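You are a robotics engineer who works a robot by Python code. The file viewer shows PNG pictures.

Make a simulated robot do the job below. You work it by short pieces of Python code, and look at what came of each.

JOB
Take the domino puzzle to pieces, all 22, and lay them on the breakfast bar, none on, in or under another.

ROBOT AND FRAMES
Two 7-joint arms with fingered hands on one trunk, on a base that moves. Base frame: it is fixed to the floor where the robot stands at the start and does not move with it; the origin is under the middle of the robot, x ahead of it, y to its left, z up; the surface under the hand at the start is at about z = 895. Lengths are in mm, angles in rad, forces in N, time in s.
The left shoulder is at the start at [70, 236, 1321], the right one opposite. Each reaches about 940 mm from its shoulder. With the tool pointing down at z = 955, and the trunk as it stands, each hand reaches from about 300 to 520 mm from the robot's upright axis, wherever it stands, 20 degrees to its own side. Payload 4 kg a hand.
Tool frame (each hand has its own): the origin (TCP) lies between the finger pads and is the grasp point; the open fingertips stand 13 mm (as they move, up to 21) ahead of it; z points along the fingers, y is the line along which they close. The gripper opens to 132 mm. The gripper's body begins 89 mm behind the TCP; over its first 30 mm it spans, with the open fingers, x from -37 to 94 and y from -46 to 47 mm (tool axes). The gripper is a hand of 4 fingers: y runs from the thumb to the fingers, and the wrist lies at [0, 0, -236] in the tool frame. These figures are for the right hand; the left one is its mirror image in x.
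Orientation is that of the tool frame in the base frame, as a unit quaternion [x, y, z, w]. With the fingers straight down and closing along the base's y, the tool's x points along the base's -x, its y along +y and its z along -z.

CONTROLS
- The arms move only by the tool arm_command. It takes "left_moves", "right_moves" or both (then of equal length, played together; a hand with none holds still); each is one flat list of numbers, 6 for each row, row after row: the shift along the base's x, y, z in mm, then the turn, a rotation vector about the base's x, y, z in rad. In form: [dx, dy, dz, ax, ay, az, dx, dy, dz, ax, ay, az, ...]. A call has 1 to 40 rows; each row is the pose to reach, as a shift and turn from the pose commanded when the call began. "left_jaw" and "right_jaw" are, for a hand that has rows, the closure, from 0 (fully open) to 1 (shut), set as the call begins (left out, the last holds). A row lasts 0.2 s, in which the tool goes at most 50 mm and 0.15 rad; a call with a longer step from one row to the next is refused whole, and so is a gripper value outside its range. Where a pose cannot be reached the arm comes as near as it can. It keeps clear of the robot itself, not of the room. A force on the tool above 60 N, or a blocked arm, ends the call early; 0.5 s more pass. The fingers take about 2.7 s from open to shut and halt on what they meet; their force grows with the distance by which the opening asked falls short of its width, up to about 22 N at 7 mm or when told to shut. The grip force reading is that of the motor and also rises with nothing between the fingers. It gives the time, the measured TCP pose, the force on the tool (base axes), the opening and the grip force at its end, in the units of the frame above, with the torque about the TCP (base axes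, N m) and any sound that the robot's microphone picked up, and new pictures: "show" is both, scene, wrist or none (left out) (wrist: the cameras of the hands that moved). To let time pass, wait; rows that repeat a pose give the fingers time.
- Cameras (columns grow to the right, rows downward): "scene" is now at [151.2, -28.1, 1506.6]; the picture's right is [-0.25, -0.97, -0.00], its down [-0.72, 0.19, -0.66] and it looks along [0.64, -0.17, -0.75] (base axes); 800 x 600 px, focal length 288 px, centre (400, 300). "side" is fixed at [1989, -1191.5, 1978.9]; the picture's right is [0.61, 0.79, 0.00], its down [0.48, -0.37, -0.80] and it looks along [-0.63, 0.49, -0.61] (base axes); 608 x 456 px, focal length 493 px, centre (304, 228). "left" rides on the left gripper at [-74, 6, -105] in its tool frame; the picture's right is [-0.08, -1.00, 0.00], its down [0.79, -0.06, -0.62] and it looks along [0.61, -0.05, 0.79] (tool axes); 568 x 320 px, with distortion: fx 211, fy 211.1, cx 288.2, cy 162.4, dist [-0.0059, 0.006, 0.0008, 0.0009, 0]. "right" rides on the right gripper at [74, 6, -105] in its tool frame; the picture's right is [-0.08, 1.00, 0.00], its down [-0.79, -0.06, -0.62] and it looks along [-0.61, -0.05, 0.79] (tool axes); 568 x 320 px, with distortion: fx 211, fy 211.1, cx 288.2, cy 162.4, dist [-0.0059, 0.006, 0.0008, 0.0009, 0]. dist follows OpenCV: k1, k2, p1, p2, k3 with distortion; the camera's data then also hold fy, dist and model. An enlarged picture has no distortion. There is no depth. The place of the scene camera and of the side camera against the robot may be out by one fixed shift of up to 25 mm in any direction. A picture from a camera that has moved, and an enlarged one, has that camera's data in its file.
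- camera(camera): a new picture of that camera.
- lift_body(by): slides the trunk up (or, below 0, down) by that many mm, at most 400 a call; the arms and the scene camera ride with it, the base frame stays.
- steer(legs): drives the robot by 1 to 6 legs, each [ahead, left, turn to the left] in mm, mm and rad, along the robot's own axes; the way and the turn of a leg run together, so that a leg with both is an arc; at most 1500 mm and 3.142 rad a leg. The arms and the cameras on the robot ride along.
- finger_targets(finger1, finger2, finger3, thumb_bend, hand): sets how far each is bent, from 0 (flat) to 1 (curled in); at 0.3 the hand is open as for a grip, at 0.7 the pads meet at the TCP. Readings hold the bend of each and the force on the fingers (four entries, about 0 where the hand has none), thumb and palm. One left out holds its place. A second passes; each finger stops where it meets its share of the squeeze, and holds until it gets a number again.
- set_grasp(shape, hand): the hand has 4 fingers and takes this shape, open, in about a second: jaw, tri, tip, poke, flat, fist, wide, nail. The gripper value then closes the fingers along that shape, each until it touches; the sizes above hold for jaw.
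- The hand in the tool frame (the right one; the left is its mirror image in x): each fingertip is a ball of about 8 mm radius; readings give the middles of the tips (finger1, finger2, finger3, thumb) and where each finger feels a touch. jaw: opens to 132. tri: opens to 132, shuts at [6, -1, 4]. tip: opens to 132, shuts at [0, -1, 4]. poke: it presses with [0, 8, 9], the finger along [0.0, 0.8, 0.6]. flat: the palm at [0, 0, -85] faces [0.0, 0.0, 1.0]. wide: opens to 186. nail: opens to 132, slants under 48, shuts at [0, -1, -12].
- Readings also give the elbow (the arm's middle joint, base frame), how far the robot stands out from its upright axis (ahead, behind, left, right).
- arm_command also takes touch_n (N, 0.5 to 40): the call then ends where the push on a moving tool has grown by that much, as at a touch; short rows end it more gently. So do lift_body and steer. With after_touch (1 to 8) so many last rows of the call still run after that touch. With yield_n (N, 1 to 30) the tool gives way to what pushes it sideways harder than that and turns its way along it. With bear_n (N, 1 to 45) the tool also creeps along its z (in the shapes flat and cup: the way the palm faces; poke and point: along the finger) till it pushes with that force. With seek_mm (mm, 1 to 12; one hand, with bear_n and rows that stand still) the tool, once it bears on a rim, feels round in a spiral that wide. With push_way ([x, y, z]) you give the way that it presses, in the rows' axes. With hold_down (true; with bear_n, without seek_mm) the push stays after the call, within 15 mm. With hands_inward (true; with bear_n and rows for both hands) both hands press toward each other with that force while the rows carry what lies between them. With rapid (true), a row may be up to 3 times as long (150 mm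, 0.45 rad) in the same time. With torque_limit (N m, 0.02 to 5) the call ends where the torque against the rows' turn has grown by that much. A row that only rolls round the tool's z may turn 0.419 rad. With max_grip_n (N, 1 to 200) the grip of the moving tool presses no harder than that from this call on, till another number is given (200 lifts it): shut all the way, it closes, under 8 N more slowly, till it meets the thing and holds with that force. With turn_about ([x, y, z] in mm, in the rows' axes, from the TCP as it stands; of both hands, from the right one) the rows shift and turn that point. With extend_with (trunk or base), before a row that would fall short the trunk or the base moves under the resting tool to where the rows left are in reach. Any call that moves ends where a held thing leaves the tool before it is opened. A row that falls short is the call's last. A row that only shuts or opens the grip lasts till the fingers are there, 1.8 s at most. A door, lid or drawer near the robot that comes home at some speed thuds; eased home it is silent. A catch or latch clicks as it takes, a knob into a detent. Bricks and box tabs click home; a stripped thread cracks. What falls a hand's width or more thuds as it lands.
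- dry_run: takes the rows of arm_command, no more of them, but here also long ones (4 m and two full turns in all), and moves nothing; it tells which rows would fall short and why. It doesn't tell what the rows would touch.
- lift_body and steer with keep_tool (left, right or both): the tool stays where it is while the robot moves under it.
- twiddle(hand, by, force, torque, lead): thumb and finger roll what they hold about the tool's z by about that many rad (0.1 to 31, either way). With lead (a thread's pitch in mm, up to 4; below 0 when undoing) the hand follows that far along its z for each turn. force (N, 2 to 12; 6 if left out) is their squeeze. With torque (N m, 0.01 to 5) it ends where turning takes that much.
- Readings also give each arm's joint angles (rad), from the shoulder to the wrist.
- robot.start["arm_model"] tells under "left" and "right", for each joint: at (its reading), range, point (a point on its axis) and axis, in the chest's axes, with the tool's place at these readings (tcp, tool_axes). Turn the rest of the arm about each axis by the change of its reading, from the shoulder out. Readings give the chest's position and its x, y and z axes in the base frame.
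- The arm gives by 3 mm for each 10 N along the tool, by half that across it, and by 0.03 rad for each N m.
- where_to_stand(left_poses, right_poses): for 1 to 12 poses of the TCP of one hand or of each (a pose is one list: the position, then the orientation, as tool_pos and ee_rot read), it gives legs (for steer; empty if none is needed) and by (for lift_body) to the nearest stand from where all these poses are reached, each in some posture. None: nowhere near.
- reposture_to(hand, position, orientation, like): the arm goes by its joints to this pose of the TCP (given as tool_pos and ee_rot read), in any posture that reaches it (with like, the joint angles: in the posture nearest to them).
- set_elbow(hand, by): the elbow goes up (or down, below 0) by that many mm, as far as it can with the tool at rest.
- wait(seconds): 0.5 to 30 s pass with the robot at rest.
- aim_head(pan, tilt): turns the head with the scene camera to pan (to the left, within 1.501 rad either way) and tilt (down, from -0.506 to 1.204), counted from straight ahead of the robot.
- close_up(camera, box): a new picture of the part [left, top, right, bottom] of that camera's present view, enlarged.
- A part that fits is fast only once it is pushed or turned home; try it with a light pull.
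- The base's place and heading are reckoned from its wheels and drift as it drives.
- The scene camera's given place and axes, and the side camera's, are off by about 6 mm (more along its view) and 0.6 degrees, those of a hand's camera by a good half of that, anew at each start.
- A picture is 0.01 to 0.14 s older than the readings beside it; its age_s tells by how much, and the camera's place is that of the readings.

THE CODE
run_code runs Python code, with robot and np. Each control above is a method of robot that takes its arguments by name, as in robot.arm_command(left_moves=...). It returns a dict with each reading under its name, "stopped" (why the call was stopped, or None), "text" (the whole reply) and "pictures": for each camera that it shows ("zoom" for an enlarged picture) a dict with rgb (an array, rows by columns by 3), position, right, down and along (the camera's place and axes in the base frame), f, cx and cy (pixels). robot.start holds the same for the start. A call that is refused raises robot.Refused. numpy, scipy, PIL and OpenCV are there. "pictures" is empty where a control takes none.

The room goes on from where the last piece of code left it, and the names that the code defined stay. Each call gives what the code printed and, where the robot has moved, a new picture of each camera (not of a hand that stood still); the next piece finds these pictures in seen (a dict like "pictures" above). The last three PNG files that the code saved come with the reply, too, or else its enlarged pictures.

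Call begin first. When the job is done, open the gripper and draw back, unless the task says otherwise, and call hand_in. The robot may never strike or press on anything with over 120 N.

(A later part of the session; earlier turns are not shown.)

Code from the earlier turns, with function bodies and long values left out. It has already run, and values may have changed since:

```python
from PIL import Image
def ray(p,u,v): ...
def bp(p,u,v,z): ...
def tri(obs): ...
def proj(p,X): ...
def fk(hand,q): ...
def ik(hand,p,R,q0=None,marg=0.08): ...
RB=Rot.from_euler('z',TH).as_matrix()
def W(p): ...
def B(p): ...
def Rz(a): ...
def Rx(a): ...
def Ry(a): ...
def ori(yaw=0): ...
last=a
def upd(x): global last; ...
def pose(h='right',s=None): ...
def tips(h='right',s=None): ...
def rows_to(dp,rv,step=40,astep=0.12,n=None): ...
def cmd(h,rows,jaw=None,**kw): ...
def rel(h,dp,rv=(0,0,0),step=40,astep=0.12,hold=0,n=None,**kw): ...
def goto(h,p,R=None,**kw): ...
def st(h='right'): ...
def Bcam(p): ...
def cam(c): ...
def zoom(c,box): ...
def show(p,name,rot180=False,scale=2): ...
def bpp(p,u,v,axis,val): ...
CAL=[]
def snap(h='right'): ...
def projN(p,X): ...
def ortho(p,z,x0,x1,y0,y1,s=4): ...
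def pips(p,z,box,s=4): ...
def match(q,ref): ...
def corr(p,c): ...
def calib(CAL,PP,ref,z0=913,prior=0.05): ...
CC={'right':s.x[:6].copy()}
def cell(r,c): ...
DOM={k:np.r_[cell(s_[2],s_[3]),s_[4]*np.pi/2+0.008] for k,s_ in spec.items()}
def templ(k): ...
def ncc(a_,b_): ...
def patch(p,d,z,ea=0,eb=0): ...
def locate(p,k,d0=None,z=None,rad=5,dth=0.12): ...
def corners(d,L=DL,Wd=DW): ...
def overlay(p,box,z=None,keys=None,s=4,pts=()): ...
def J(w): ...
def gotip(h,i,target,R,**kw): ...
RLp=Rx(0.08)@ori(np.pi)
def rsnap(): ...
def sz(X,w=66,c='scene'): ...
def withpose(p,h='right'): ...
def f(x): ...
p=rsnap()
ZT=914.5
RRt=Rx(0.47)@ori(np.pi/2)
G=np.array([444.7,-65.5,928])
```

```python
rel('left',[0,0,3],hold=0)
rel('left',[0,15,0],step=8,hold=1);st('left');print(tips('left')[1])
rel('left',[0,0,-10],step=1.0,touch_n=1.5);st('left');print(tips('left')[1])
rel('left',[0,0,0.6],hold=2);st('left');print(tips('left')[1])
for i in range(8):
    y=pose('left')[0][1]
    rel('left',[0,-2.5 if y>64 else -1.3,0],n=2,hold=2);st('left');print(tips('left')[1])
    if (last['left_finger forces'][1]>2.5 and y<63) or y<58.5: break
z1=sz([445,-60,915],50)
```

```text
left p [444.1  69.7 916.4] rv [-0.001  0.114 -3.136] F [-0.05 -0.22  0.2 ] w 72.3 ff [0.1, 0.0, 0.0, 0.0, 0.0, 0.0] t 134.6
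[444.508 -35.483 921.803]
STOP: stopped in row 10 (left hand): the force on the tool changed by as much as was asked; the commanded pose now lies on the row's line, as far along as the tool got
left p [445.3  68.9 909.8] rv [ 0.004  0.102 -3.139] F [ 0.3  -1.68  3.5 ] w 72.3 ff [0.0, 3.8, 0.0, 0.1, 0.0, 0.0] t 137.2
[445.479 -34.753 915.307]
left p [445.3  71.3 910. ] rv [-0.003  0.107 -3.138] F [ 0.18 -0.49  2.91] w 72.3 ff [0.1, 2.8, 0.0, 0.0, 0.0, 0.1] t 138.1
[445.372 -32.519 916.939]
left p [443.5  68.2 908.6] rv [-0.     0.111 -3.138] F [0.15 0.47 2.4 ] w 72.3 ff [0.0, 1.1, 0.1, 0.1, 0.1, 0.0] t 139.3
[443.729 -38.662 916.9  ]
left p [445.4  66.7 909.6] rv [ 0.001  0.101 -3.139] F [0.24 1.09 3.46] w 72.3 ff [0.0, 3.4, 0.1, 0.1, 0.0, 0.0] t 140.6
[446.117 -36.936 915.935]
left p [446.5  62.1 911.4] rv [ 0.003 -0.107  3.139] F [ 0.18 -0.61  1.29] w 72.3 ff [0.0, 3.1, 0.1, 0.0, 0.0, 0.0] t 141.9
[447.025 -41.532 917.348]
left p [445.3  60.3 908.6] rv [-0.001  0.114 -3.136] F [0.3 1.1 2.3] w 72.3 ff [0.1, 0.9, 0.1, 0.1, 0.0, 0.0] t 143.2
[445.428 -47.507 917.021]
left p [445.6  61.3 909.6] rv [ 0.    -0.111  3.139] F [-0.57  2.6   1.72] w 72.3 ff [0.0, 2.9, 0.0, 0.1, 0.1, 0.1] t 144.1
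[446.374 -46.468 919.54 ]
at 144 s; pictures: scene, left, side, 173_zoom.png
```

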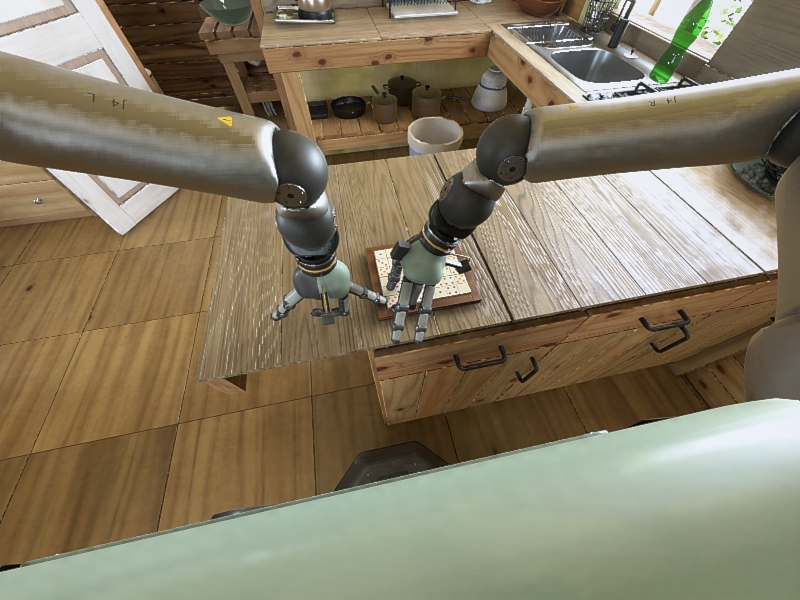

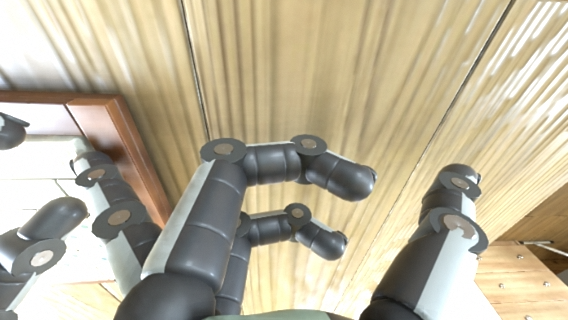

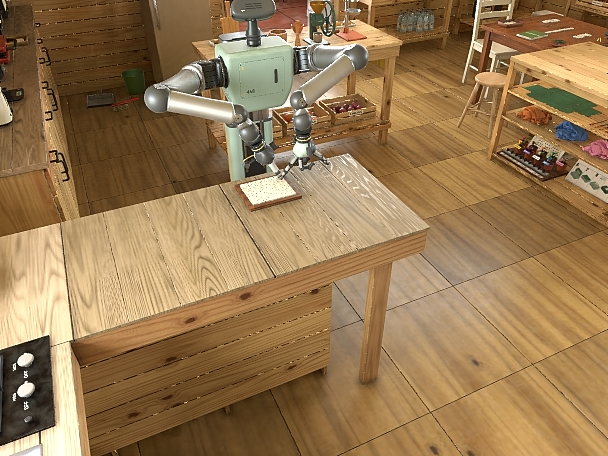

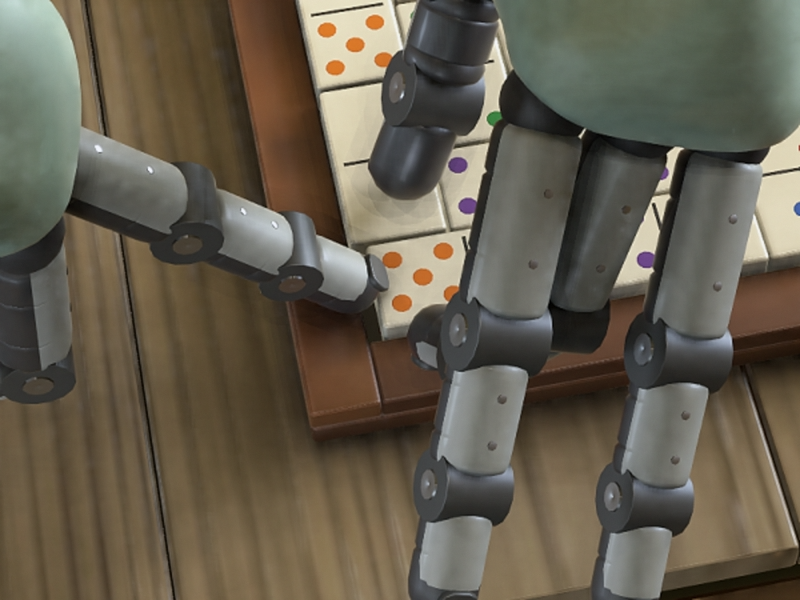

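```python
for dz,dy in [(2,1.5),(3,1.2),(3,0.7),(3,0.6)]:
    rel('left',[0,-dy,dz],n=2,hold=2);st('left');print(tips('left')[1])
z1=sz([445,-60,915],50);z2=sz([444,-60,920],80,'right')
```

```text
left p [445.5  58.9 910.3] rv [-0.004  0.116 -3.138] F [-0.16  1.55  0.29] w 72.3 ff [0.1, 1.8, 0.0, 0.0, 0.0, 0.1] t 145.0
[445.266 -47.781 918.216]
left p [446.1  58.2 912.7] rv [-0.001  0.12  -3.138] F [0.13 0.09 0.14] w 72.3 ff [0.1, 0.4, 0.0, 0.0, 0.0, 0.0] t 146.3
[445.82  -48.484 920.379]
left p [445.2  57.7 916.4] rv [-0.002  0.123 -3.138] F [-0.09  0.26  0.09] w 72.3 ff [0.0, 0.1, 0.0, 0.0, 0.0, 0.0] t 147.2
[445.088 -46.195 921.072]
left p [446.5  56.6 920. ] rv [-0.002  0.123 -3.138] F [ 0.27  0.12 -0.07] w 72.3 ff [0.0, 0.1, 0.0, 0.0, 0.0, 0.0] t 148.1
[446.386 -47.325 924.672]
at 148 s; pictures: scene, left, side, 180_zoom.png, 182_zoom.png
```

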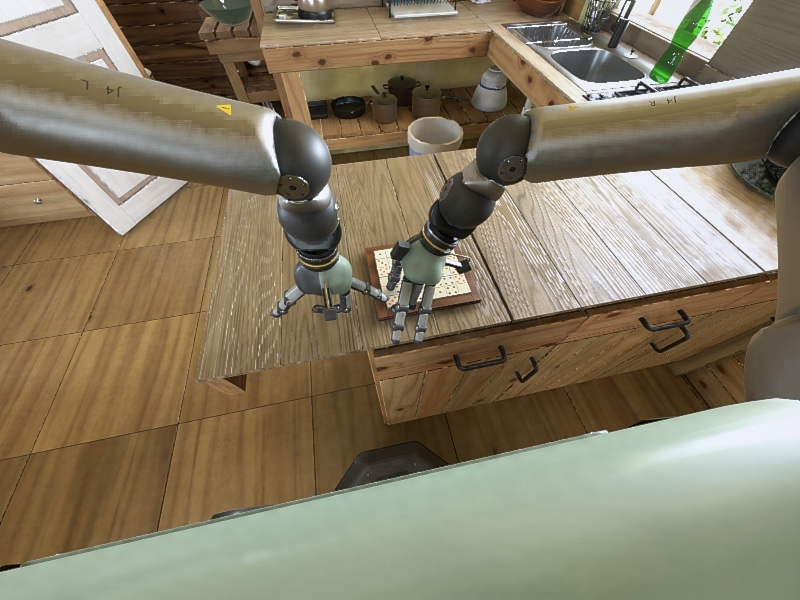

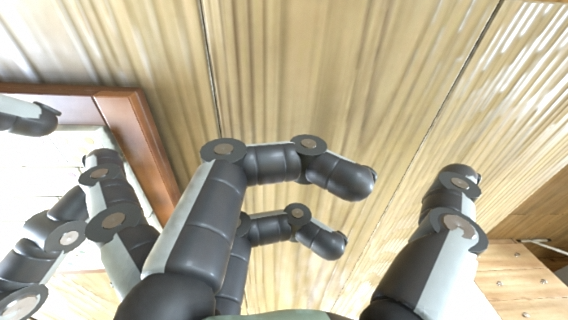

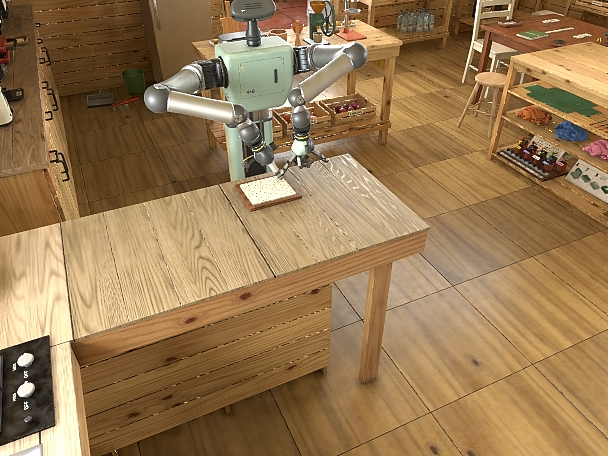

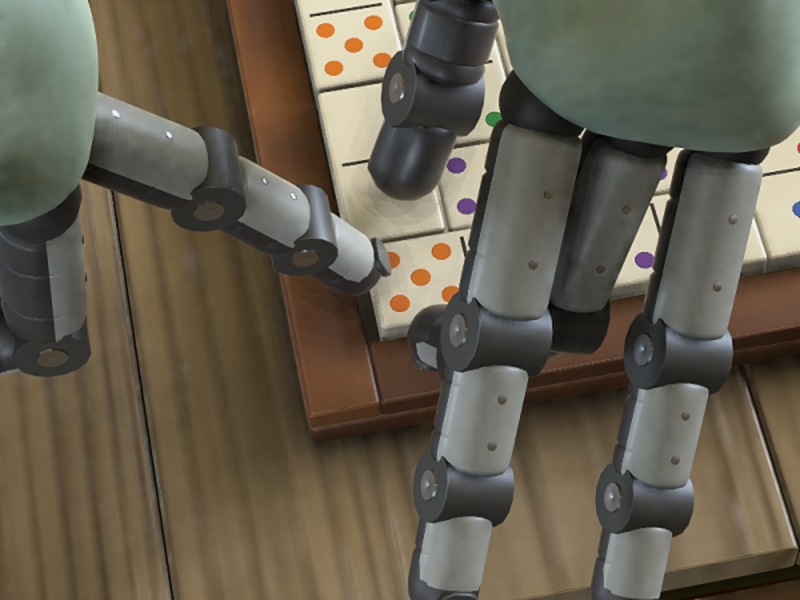

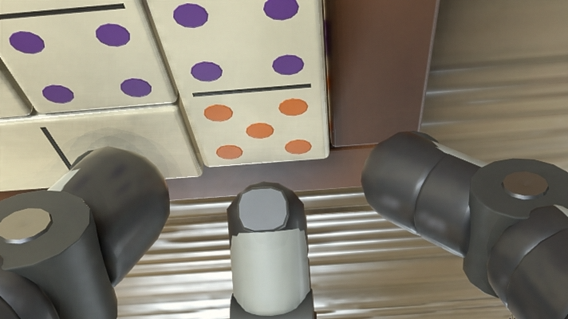

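```python
rel('left',[0,22,14],step=10)
x=upd(robot.finger_targets(finger2=0.17,hand='left'));upd(robot.wait(seconds=0.5));print(last['left_fingertips'],last['left_bend'])
RLp=Rx(0.0)@ori(np.pi)
gotip('left',1,[445,-35.5,926],RLp,step=8,hold=1);print(tips('left'))
rel('left',[0,0,-14],step=1.0,touch_n=1.5);st('left');print(tips('left')[1])
rel('left',[0,0,0.3],hold=2);st('left');print(tips('left')[1])
z1=sz([445,-60,915],50);z2=sz([444,-45,918],48,'left')
```

```text
[[-22.9, -21.7, -43.8], [0.4, 88.8, -1.2], [22.9, -22.3, -44.0], [0.6, -98.9, -11.6]] [1.0, 0.17, 1.0, 0.3]
[[421.907  74.242 968.122]
 [444.893 -36.512 926.012]
 [467.708  74.635 968.523]
 [445.9   151.221 935.757]]
STOP: stopped in row 12 (left hand): the force on the tool changed by as much as was asked; the commanded pose now lies on the row's line, as far along as the tool got
left p [444.8  52.7 914.8] rv [-0.004  0.009  3.137] F [ 0.51 -0.39  0.8 ] w 72.3 ff [0.0, 1.4, 0.0, 0.0, 0.0, 0.0] t 155.0
[444.513 -34.222 915.797]
left p [443.7  52.8 914.2] rv [-0.003  0.003  3.139] F [ 0.57 -0.33  1.27] w 72.3 ff [0.1, 0.8, 0.0, 0.0, 0.1, 0.0] t 156.3
[444.014 -34.865 916.955]
at 156 s; pictures: scene, left, side, 191_zoom.png, 193_zoom.png
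```

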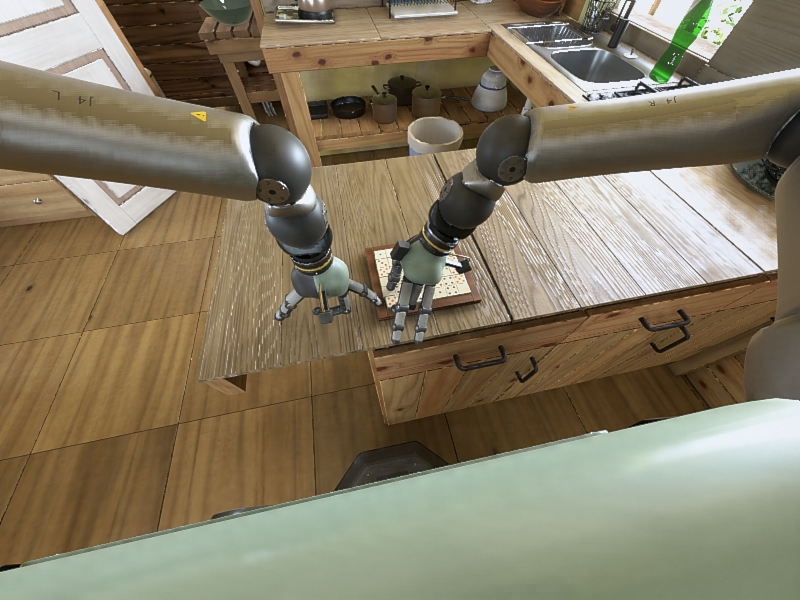

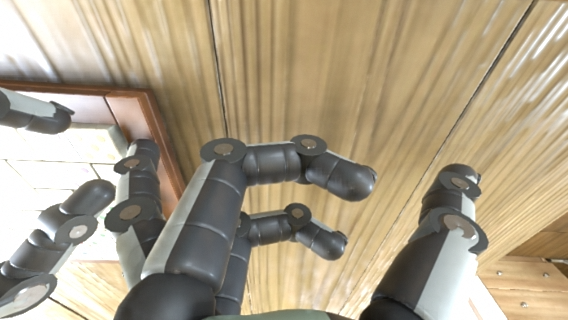

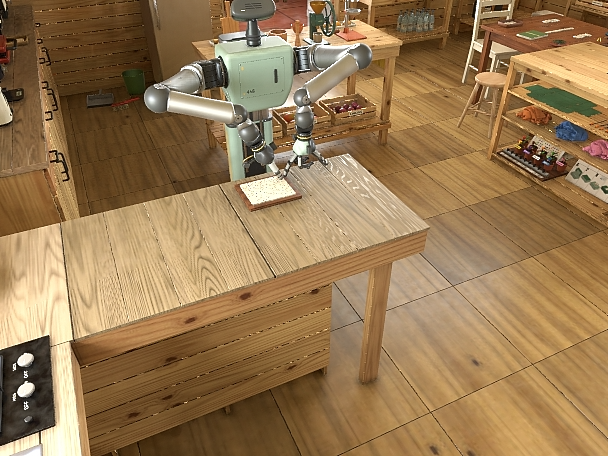

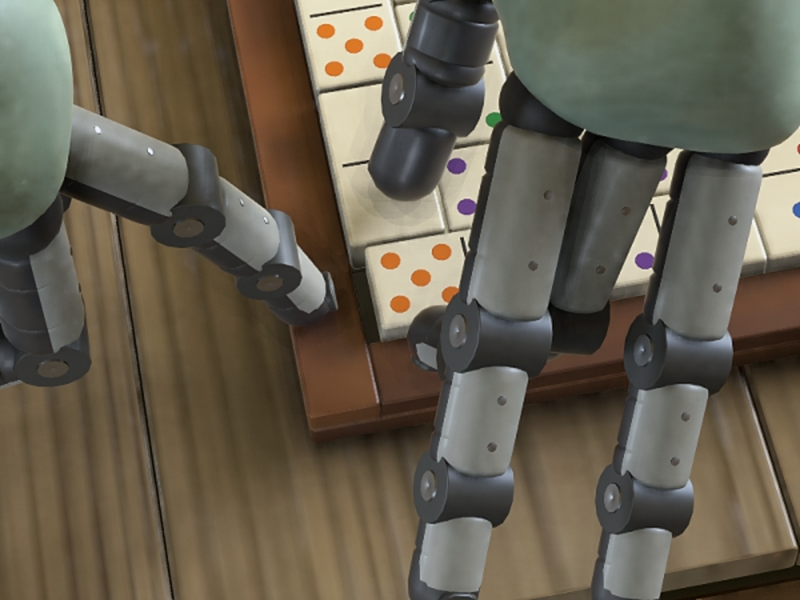

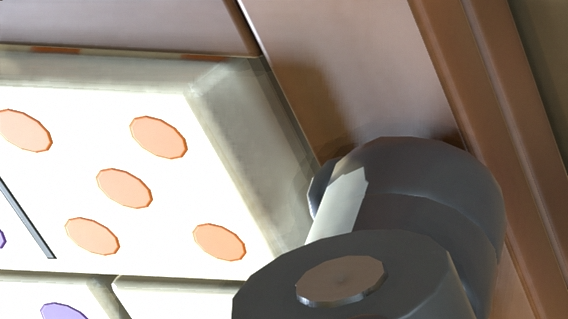

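```python
rel('left',[1,-5,0.3],n=4,hold=2);st('left');print(tips('left')[1])
for i in range(6):
    rel('left',[0,-1.5,0],n=2,hold=3);st('left');print(tips('left')[1])
    if (RB.T@np.array(last['left_mean force']))[1]>1.7: break
z1=sz([445,-60,915],50);z2=sz([444,-45,918],48,'left')
```

```text
left p [446.8  48.4 915.2] rv [-0.003  0.003  3.139] F [-0.1   0.14  0.48] w 72.3 ff [0.0, 0.2, 0.0, 0.0, 0.0, 0.0] t 157.8
[447.021 -39.289 917.955]
left p [445.8  45.7 915.3] rv [-0.003  0.003  3.139] F [-0.09 -0.11  0.37] w 72.3 ff [0.0, 0.5, 0.0, 0.0, 0.0, 0.0] t 160.0
[445.126 -40.973 915.651]
left p [444.8  43.5 915.6] rv [-0.003  0.003  3.139] F [-0.34 -0.07  0.85] w 72.3 ff [0.0, 0.9, 0.0, 0.1, 0.0, 0.0] t 161.5
[444.706 -43.269 916.752]
left p [444.8  43.  915.1] rv [-0.008  0.012  3.137] F [0.12 0.06 0.98] w 72.3 ff [0.1, 1.4, 0.1, 0.0, 0.0, 0.0] t 163.0
[444.548 -43.77  916.749]
left p [444.6  42.1 915. ] rv [-0.008  0.015  3.137] F [-0.33  0.82  2.01] w 72.3 ff [0.0, 2.4, 0.0, 0.1, 0.0, 0.0] t 164.5
[444.344 -44.638 916.821]
left p [444.6  40.8 917. ] rv [-0.005  0.018  3.139] F [-0.26  0.99  2.64] w 72.3 ff [0.1, 3.1, 0.0, 0.0, 0.0, 0.0] t 165.7
[444.642 -44.418 916.696]
left p [445.4  40.  916.5] rv [-0.005  0.018  3.137] F [-0.71  4.5   4.16] w 72.3 ff [0.1, 7.0, 0.0, 0.1, 0.0, 0.0] t 167.0
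[445.289 -45.252 916.196]
at 167 s; pictures: scene, left, side, 203_zoom.png, 205_zoom.png
```

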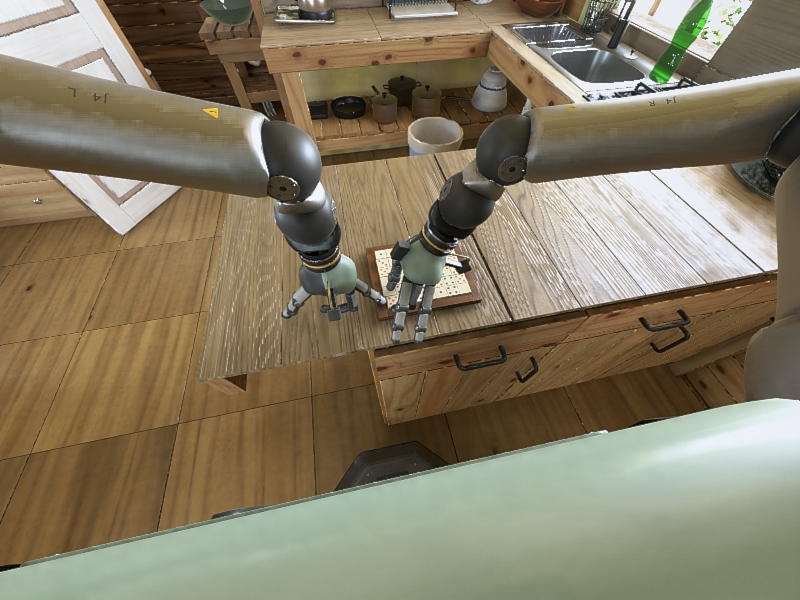

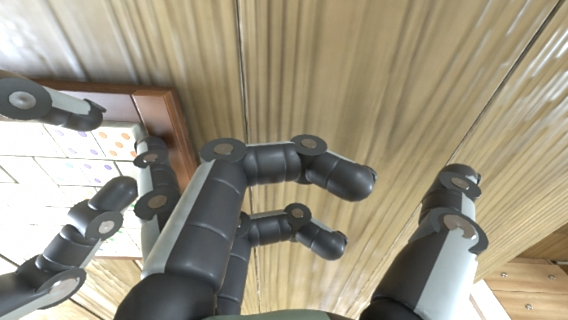

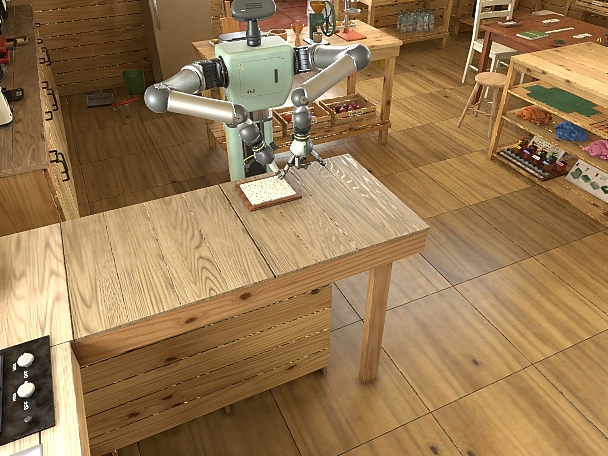

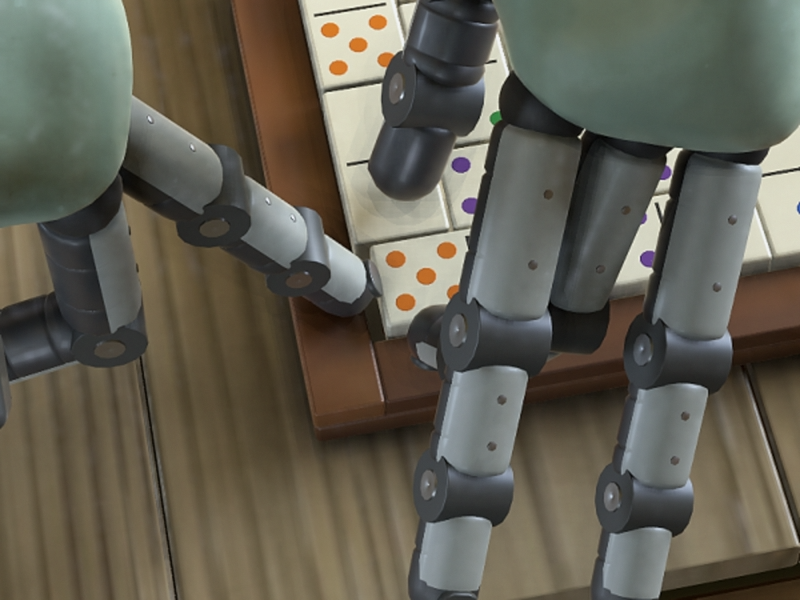

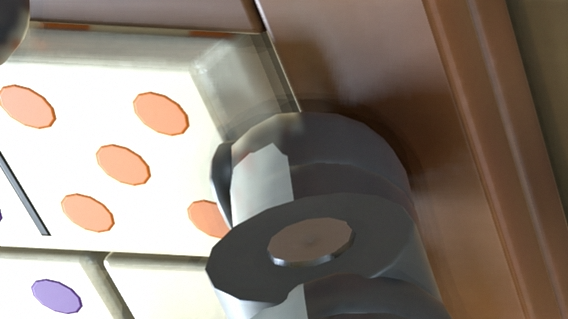

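```python
for dz,dy in [(3,0.0),(3,0.4),(3,0.6),(3,0.7)]:
    rel('left',[0,-dy,dz],n=2,hold=2);st('left');print(tips('left')[1])
z1=sz([445,-60,915],50);z2=sz([444,-60,920],80,'right')
```

```text
left p [445.   38.6 919. ] rv [-0.007  0.009  3.135] F [-0.17  1.04  0.58] w 72.3 ff [0.0, 1.0, 0.1, 0.0, 0.1, 0.1] t 167.9
[444.092 -48.961 920.578]
left p [447.6  37.2 921.2] rv [-0.007  0.005  3.137] F [-0.19 -0.01  0.29] w 72.3 ff [0.0, 0.0, 0.1, 0.0, 0.0, 0.0] t 168.9
[446.871 -50.401 922.605]
left p [444.9  37.1 925.5] rv [-0.007  0.005  3.137] F [ 0.54  0.28 -0.44] w 72.3 ff [0.0, 0.0, 0.0, 0.0, 0.0, 0.1] t 169.8
[444.226 -50.517 926.905]
left p [446.7  36.4 927. ] rv [-0.007  0.005  3.137] F [ 0.01 -0.26 -0.17] w 72.3 ff [0.0, 0.0, 0.0, 0.0, 0.0, 0.1] t 170.7
[446.037 -51.216 928.405]
at 171 s; pictures: scene, left, side, 212_zoom.png, 214_zoom.png
```

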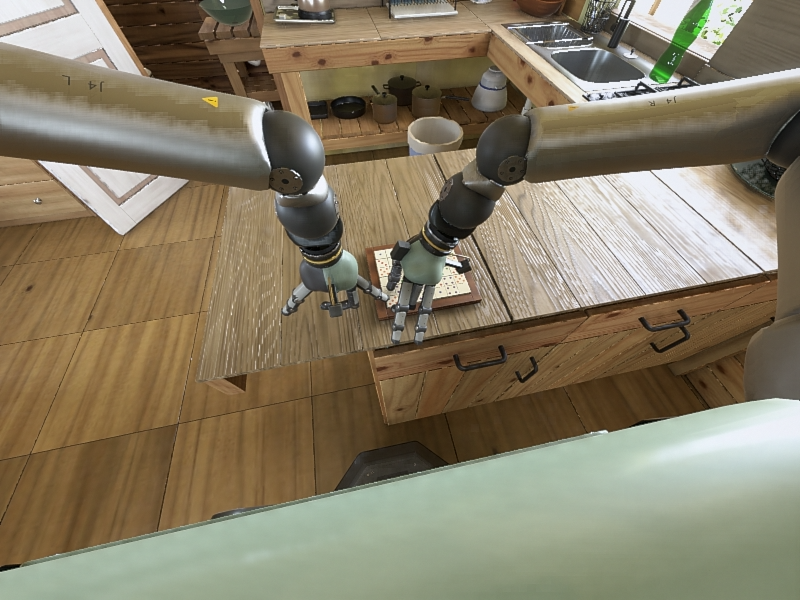

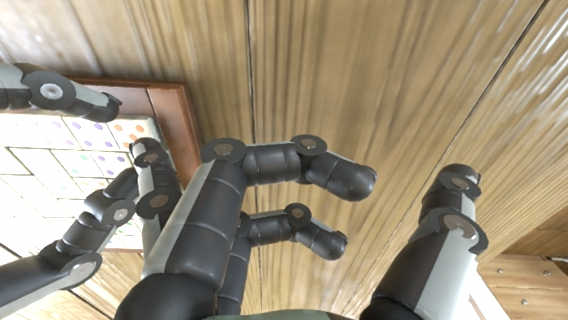

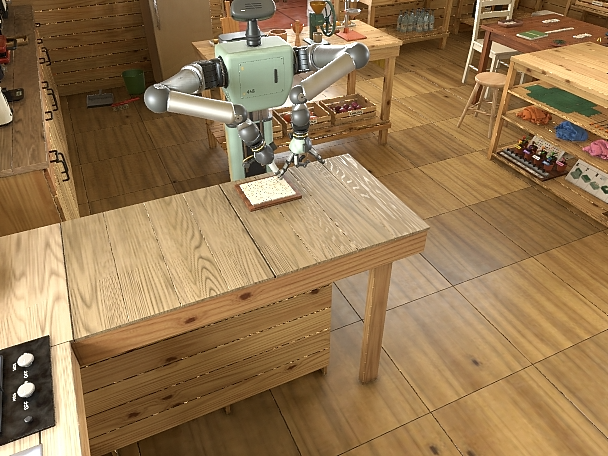

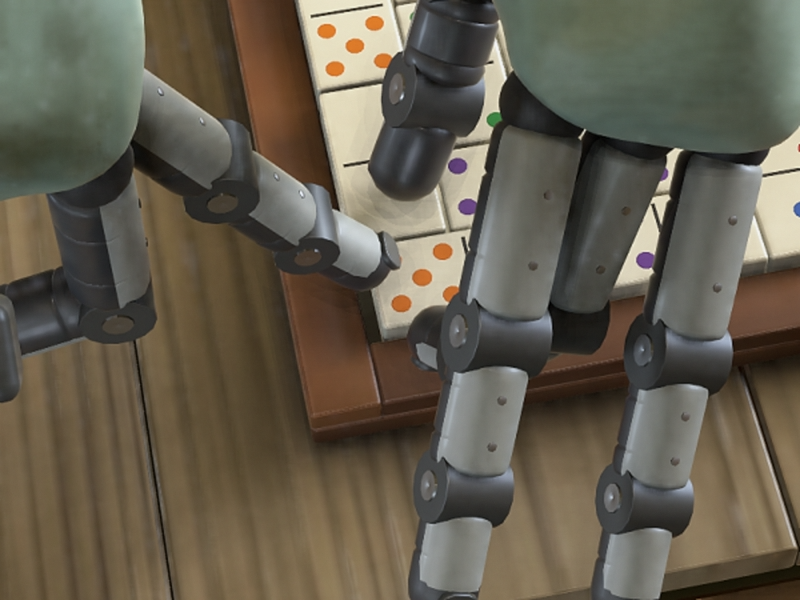

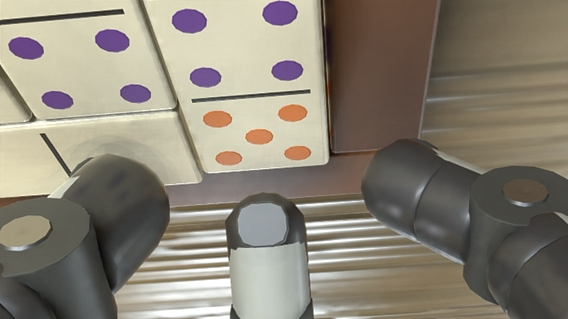

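```python
rel('left',[0,30,8],step=10)
x=upd(robot.finger_targets(finger2=0.0,hand='left'));upd(robot.wait(seconds=0.5));print(last['left_fingertips'],last['left_bend'])
RLp=Rx(0.06)@ori(np.pi)
gotip('left',1,[445,-40,926],RLp,step=8,hold=1);print(tips('left')[1])
rel('left',[0,0,-14],step=0.8,touch_n=1.2);st('left');print(tips('left')[1])
def FB(h): return RB.T@np.array(last.get(h+'_mean force',last[h+'_wrist_force']))
def s2(h='left'): print(pose(h)[0].round(1),'tip',tips(h)[1].round(1),'F',FB(h).round(2),'ff',last[h+'_finger forces'][1])
rel('left',[0,0,0],hold=3);s2()
while last['left_finger forces'][1]>0.9:
    rel('left',[0,0,0.5],hold=2);s2()
for i in range(9):
    rel('left',[0,-1.2,0],n=2,hold=3);s2()
    if FB('left')[1]>1.2 and last['left_finger forces'][1]>2.5: break
z1=sz([445,-60,915],50);z2=sz([444,-45,918],48,'left')
```

```text
[[-22.9, -21.7, -43.8], [-0.3, 87.6, -1.1], [22.9, -22.3, -44.0], [0.6, -98.9, -11.6]] [1.0, 0.15, 1.0, 0.3]
[445.985 -40.98  925.409]
STOP: stopped in row 12 (left hand): the force on the tool changed by as much as was asked; the commanded pose now lies on the row's line, as far along as the tool got
left p [445.2  46.7 921.8] rv [-0.01   0.084 -3.137] F [-0.35  1.05  1.1 ] w 72.3 ff [0.1, 1.4, 0.1, 0.1, 0.0, 0.0] t 177.2
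[445.092 -41.876 917.146]
[446.6  46.1 921.7] tip [446.5 -42.5 916.9] F [-0.08  0.25  0.88] ff 0.7
[445.9  44.9 922.4] tip [445.8 -43.6 917.6] F [0.54 0.48 0.16] ff 0.6
[446.8  46.  922.9] tip [446.7 -42.6 918.1] F [0.1  0.17 0.29] ff 0.7
[445.1  42.1 921.4] tip [444.8 -46.4 916.4] F [0.29 0.38 0.34] ff 0.4
[445.7  42.6 921.8] tip [445.4 -46.  917.1] F [-0.18  1.03  1.08] ff 1.6
[445.5  42.  922.2] tip [445.4 -46.5 917.5] F [-0.08  3.56  3.32] ff 3.7
at 184 s; pictures: scene, left, side, 228_zoom.png, 230_zoom.png
```

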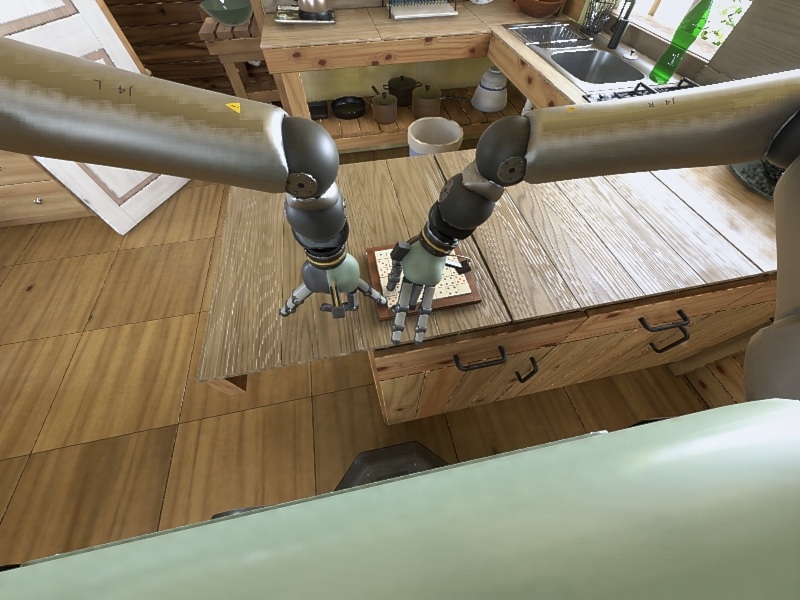

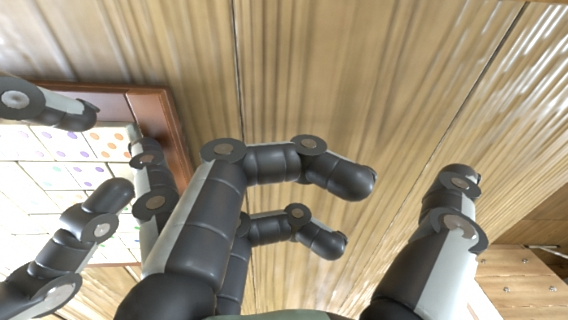

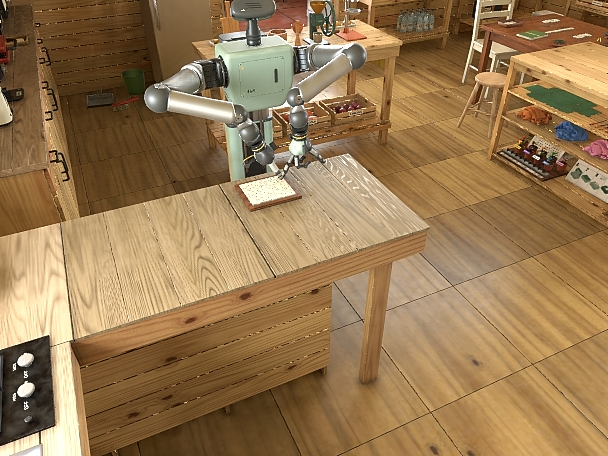

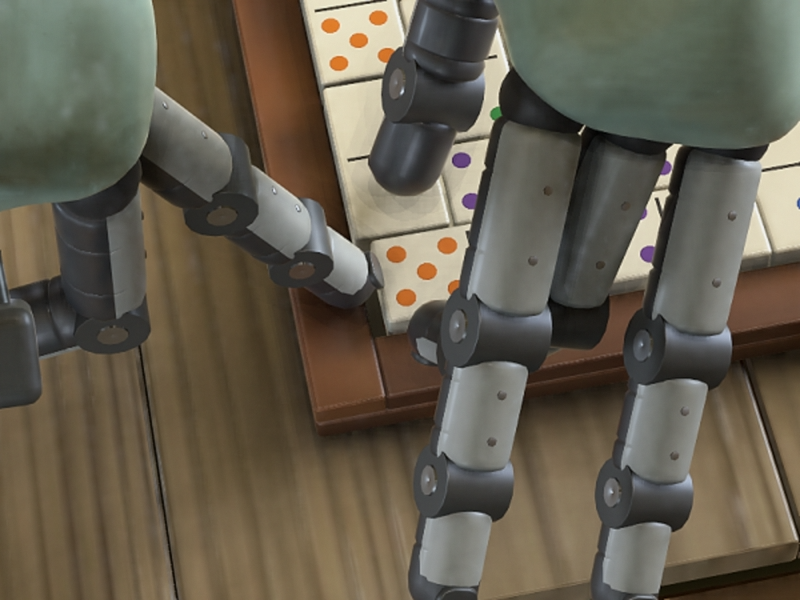

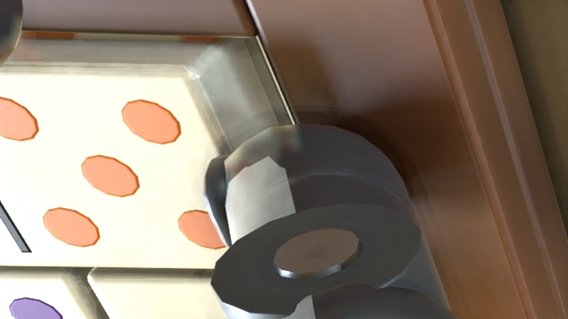

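```python
push=0
for i in range(14):
    F=FB('left')
    if F[1]<1.8:
        rel('left',[0,-0.9,0],hold=3);push+=0.9
    else: rel('left',[0,-0.25,1.0],hold=3)
    s2()
    if push>3.5 or tips('left')[1][2]>925: break
z1=sz([445,-60,915],50);z2=sz([444,-45,918],48,'left')
```

```text
[445.3  41.8 922.5] tip [445.1 -46.8 917.5] F [0.16 3.43 1.92] ff 3.0
[445.3  40.4 922.6] tip [445.5 -47.1 916.9] F [0.18 0.94 0.67] ff 0.9
[444.4  39.1 924.5] tip [444.3 -50.3 920. ] F [0.13 1.21 0.42] ff 1.2
[444.9  39.4 923.5] tip [444.7 -48.9 919.8] F [-0.3  1.2  1.1] ff 1.5
[445.3  39.1 922.7] tip [445.1 -47.7 917.9] F [0.11 1.22 1.1 ] ff 2.2
[445.1  39.  922.6] tip [444.7 -49.  918.4] F [-0.14  2.98  2.41] ff 3.7
at 189 s; pictures: scene, left, side, 239_zoom.png, 241_zoom.png
```

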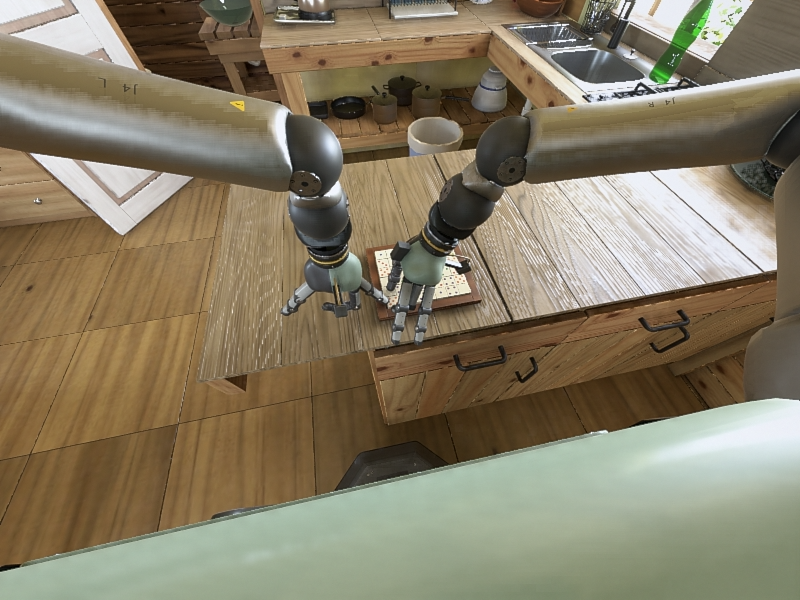

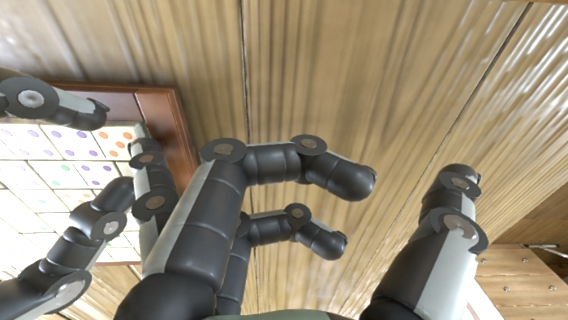

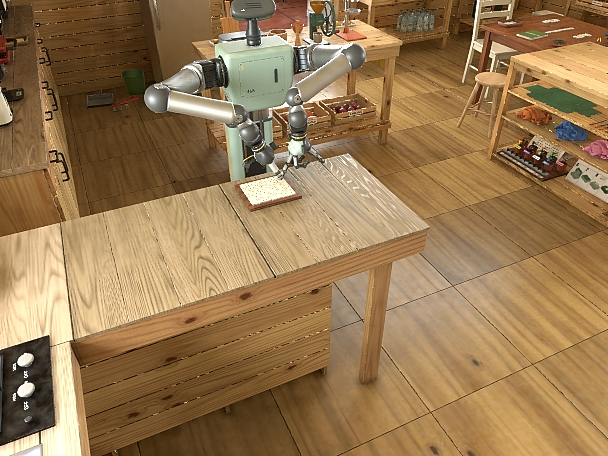

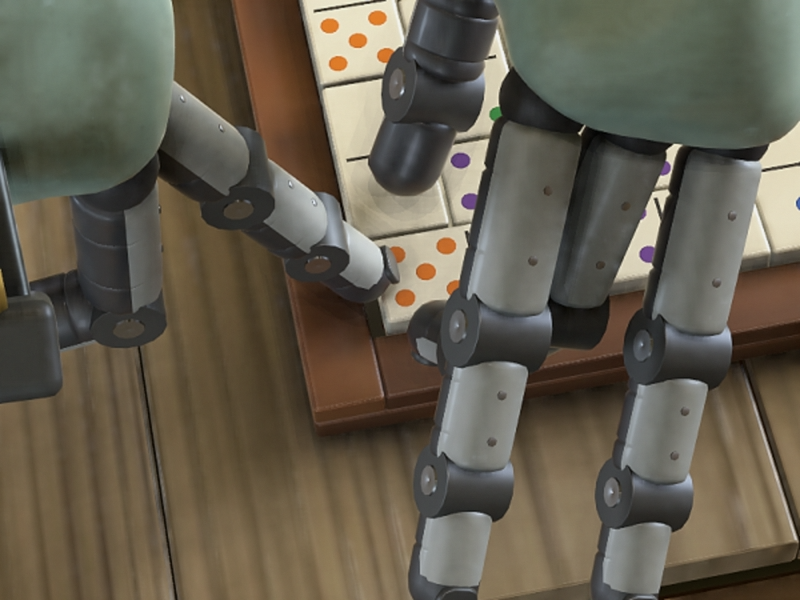

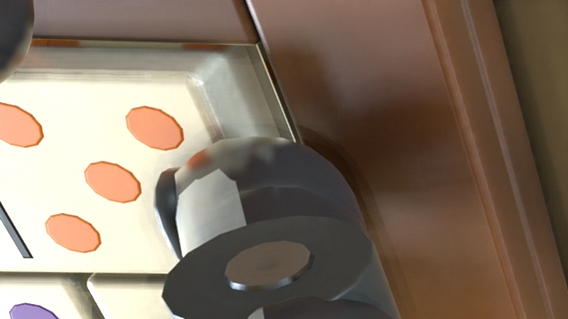

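```python
rel('left',[0,6,8],step=5)
rel('left',[0,70,40],step=25)
upd(robot.set_grasp(shape='jaw',hand='left'))
x=upd(robot.finger_targets(finger1=1,finger2=0.0,finger3=1,thumb_bend=0.0,hand='left'))
x=upd(robot.wait(seconds=2))
print(x['left_fingertips'],x['left_bend']);st('left')
```

```text
[[-23.4, -19.5, -17.9], [0.0, 104.3, -12.7], [22.8, -20.1, -17.5], [-0.4, -97.9, -9.8]] [0.87, 0.0, 0.87, 0.23]
left p [444.6 112.2 970.7] rv [-0.008  0.097 -3.139] F [-0.02  0.12 -0.22] w 66.6 ff [0.1, 0.1, 0.0, 0.1, 0.0, 0.0] t 196.0
at 196 s; pictures: scene, left, side
```

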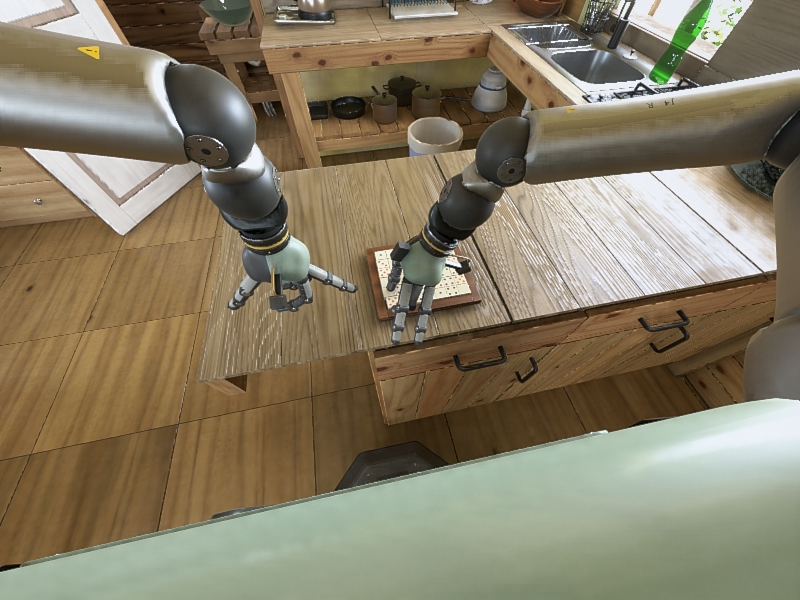

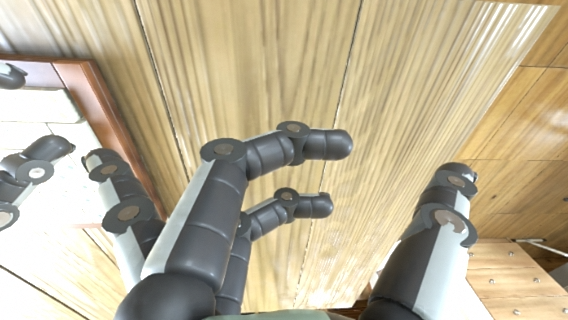

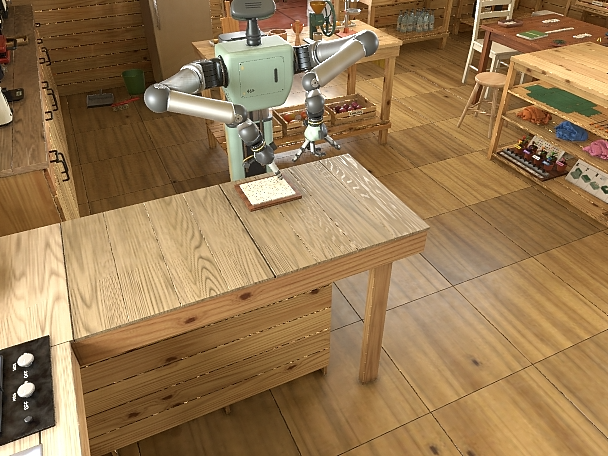

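```python
RLp=Rx(0.01)@ori(np.pi)
gotip('left',1,[445,-40,935],RLp,step=20,hold=1);print(tips('left'))
gotip('left',1,[445,-40.5,924],RLp,step=8,hold=1);print(tips('left')[1])
rel('left',[0,0,-12],step=0.8,touch_n=1.2);s2()
rel('left',[0,0,0],hold=3);s2()
for i in range(5):
    if last['left_finger forces'][1]<=0.9: break
    rel('left',[0,0,0.5],hold=2);s2()
for i in range(9):
    rel('left',[0,-1.2,0],n=2,hold=3);s2()
    if FB('left')[1]>1.2 and last['left_finger forces'][1]>2.5: break
z1=sz([445,-60,915],50);z2=sz([444,-45,918],48,'left')
```

```text
[[424.602  87.475 960.309]
 [447.802 -39.145 935.339]
 [470.003  87.849 959.449]
 [447.814 164.058 936.105]]
[443.209 -40.882 924.04 ]
STOP: stopped in row 15 (left hand): the force on the tool changed by as much as was asked; the commanded pose now lies on the row's line, as far along as the tool got
[443.1  62.  902. ] tip [443.4 -43.1 916. ] F [-0.49 -0.12  1.5 ] ff 1.7
[443.2  61.5 902.4] tip [443.6 -44.2 915.8] F [-0.03 -0.6   1.04] ff 2.0
[443.5  62.2 902.3] tip [443.9 -43.6 915.7] F [-0.16 -0.48  1.19] ff 2.4
[444.   62.  902.1] tip [444.2 -43.7 915.5] F [ 0.16 -0.07  0.31] ff 1.5
[444.   64.  902.6] tip [444.1 -43.1 917.8] F [-0.04  0.5   0.67] ff 0.2
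[444.7  62.1 904.1] tip [444.5 -40.9 916.9] F [-0.13 -0.03  0.27] ff 1.6
[444.1  60.7 904. ] tip [444.  -44.5 917.5] F [ 0.19 -0.17  0.26] ff 0.4
[444.2  60.5 903.6] tip [444.2 -44.8 919.1] F [-0.12 -0.27  1.29] ff 0.0
[443.6  57.7 902.7] tip [443.9 -46.7 915.7] F [0.32 0.13 0.7 ] ff 0.9
[443.6  57.8 902.3] tip [443.1 -49.5 917.2] F [0.16 1.07 0.58] ff 1.0
[443.1  57.1 904.3] tip [442.6 -50.2 919.2] F [0.21 1.6  0.22] ff 1.5
[444.5  56.4 903.9] tip [444.6 -50.1 920. ] F [-0.1   3.03  1.64] ff 3.4
at 215 s; pictures: scene, left, side, 264_zoom.png, 266_zoom.png
```

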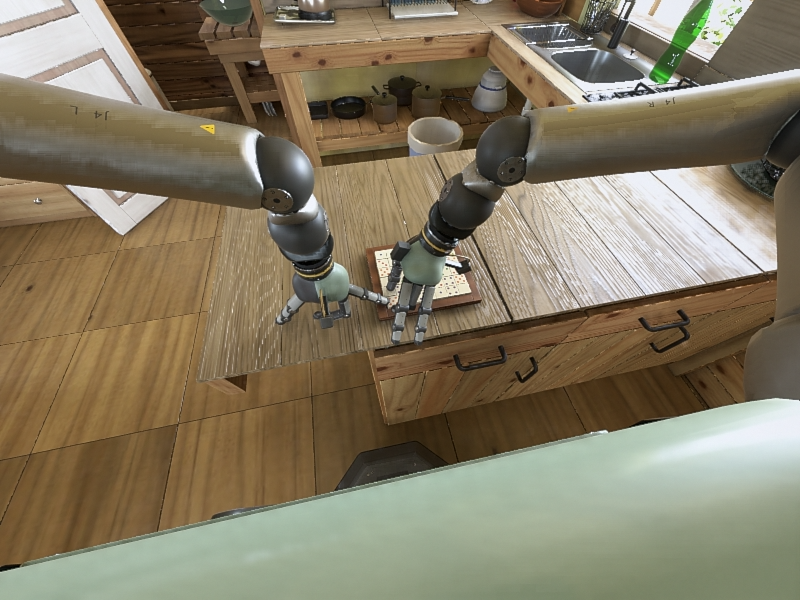

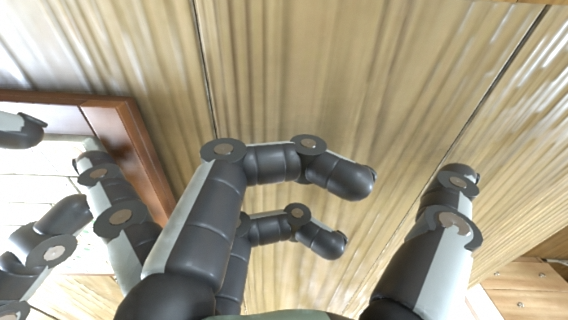

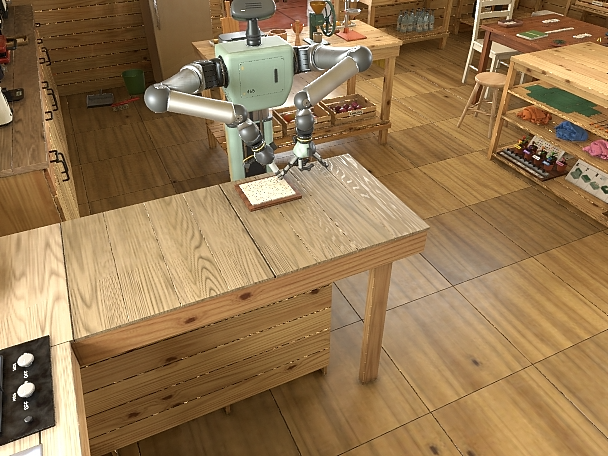

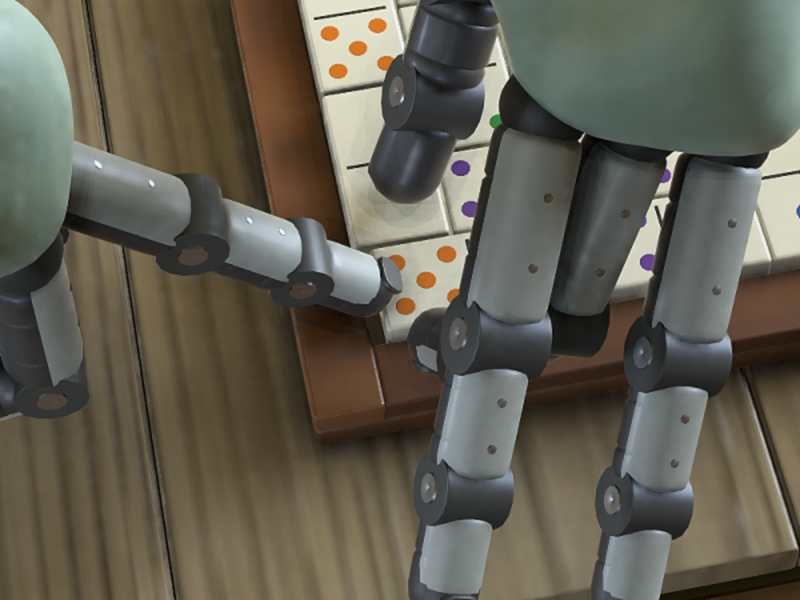

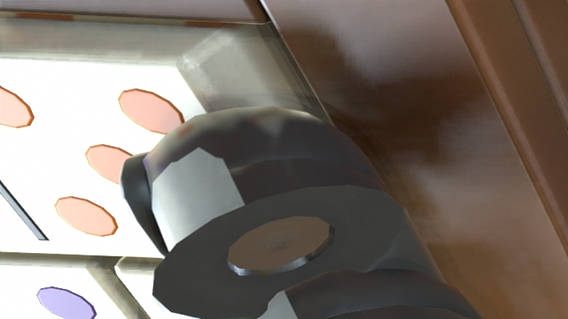

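```python
x=upd(robot.wait(seconds=1.0));print(x['text']);s2()
```

```text
time: 216.1
left_tool_pos: [570.9, -100.8, 904.0]
left_ee_rot: [0.993, -0.115, 0.001, -0.001]
left_wrist_force: [1.1, 1.9, 1.5]
left_mean force: [0.58, 3.17, 1.65]
left_ft_torque: [-0.26, 0.09, 0.03]
left_width: 71.8
left_grip_force: 1.4
left_shape: fingers
left_bend: [1.0, 0.0, 1.0, 0.27]
left_finger forces: [0.0, 3.4, 0.1, 0.0, 0.0, 0.1]
left_fingertips: [[-22.7, -21.8, -44.0], [-0.3, 106.5, -16.3], [22.2, -21.8, -44.7], [0.3, -98.9, -11.4]]
left_touch: [-, [-0.4, 110.3, -11.9], -, -]
left_joint angles: [1.868, 0.305, -2.018, 1.965, -1.141, 0.124, 1.63]
left_elbow: [583.4, 158.4, 1330.6]
right_tool_pos: [542.7, -220.4, 932.6]
right_ee_rot: [-0.602, 0.764, 0.145, 0.184]
right_wrist_force: [0.0, -0.1, 0.4]
right_mean force: [-0.15, -0.04, -0.09]
right_ft_torque: [0.01, 0.0, 0.0]
right_width: 33.6
right_grip_force: 0.1
right_shape: tip
right_bend: [0.02, 0.6, 0.02, 0.6]
right_finger forces: [0.0, 0.0, 0.1, 0.0, 0.0, 0.0]
right_fingertips: [[23.4, 101.1, -10.7], [0.0, 25.5, 4.7], [-22.7, 100.6, -10.9], [-0.1, -25.6, 4.1]]
right_joint angles: [1.752, 0.791, -1.911, 2.117, -0.867, 0.119, -0.241]
right_elbow: [342.2, -576.6, 1285.7]
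trunk travel left (down, up): [-725.0, 215.0]
robot x, y, heading: [125.3, -52.3, -0.242]
stands out: [515.0, 288.0, 383.0, 537.0]
chest position: [126.0, -52.9, 1245.4]
chest axes: [[0.9717, -0.2361, -0.0035], [0.2361, 0.9717, 0.0002], [0.0034, -0.001, 1.0]]
head pan, tilt: [-0.199, 0.998]
[444.6  56.2 904. ] tip [444.6 -50.3 920.1] F [-0.17  3.22  1.65] ff 3.4
at 216 s; pictures: scene, side
```

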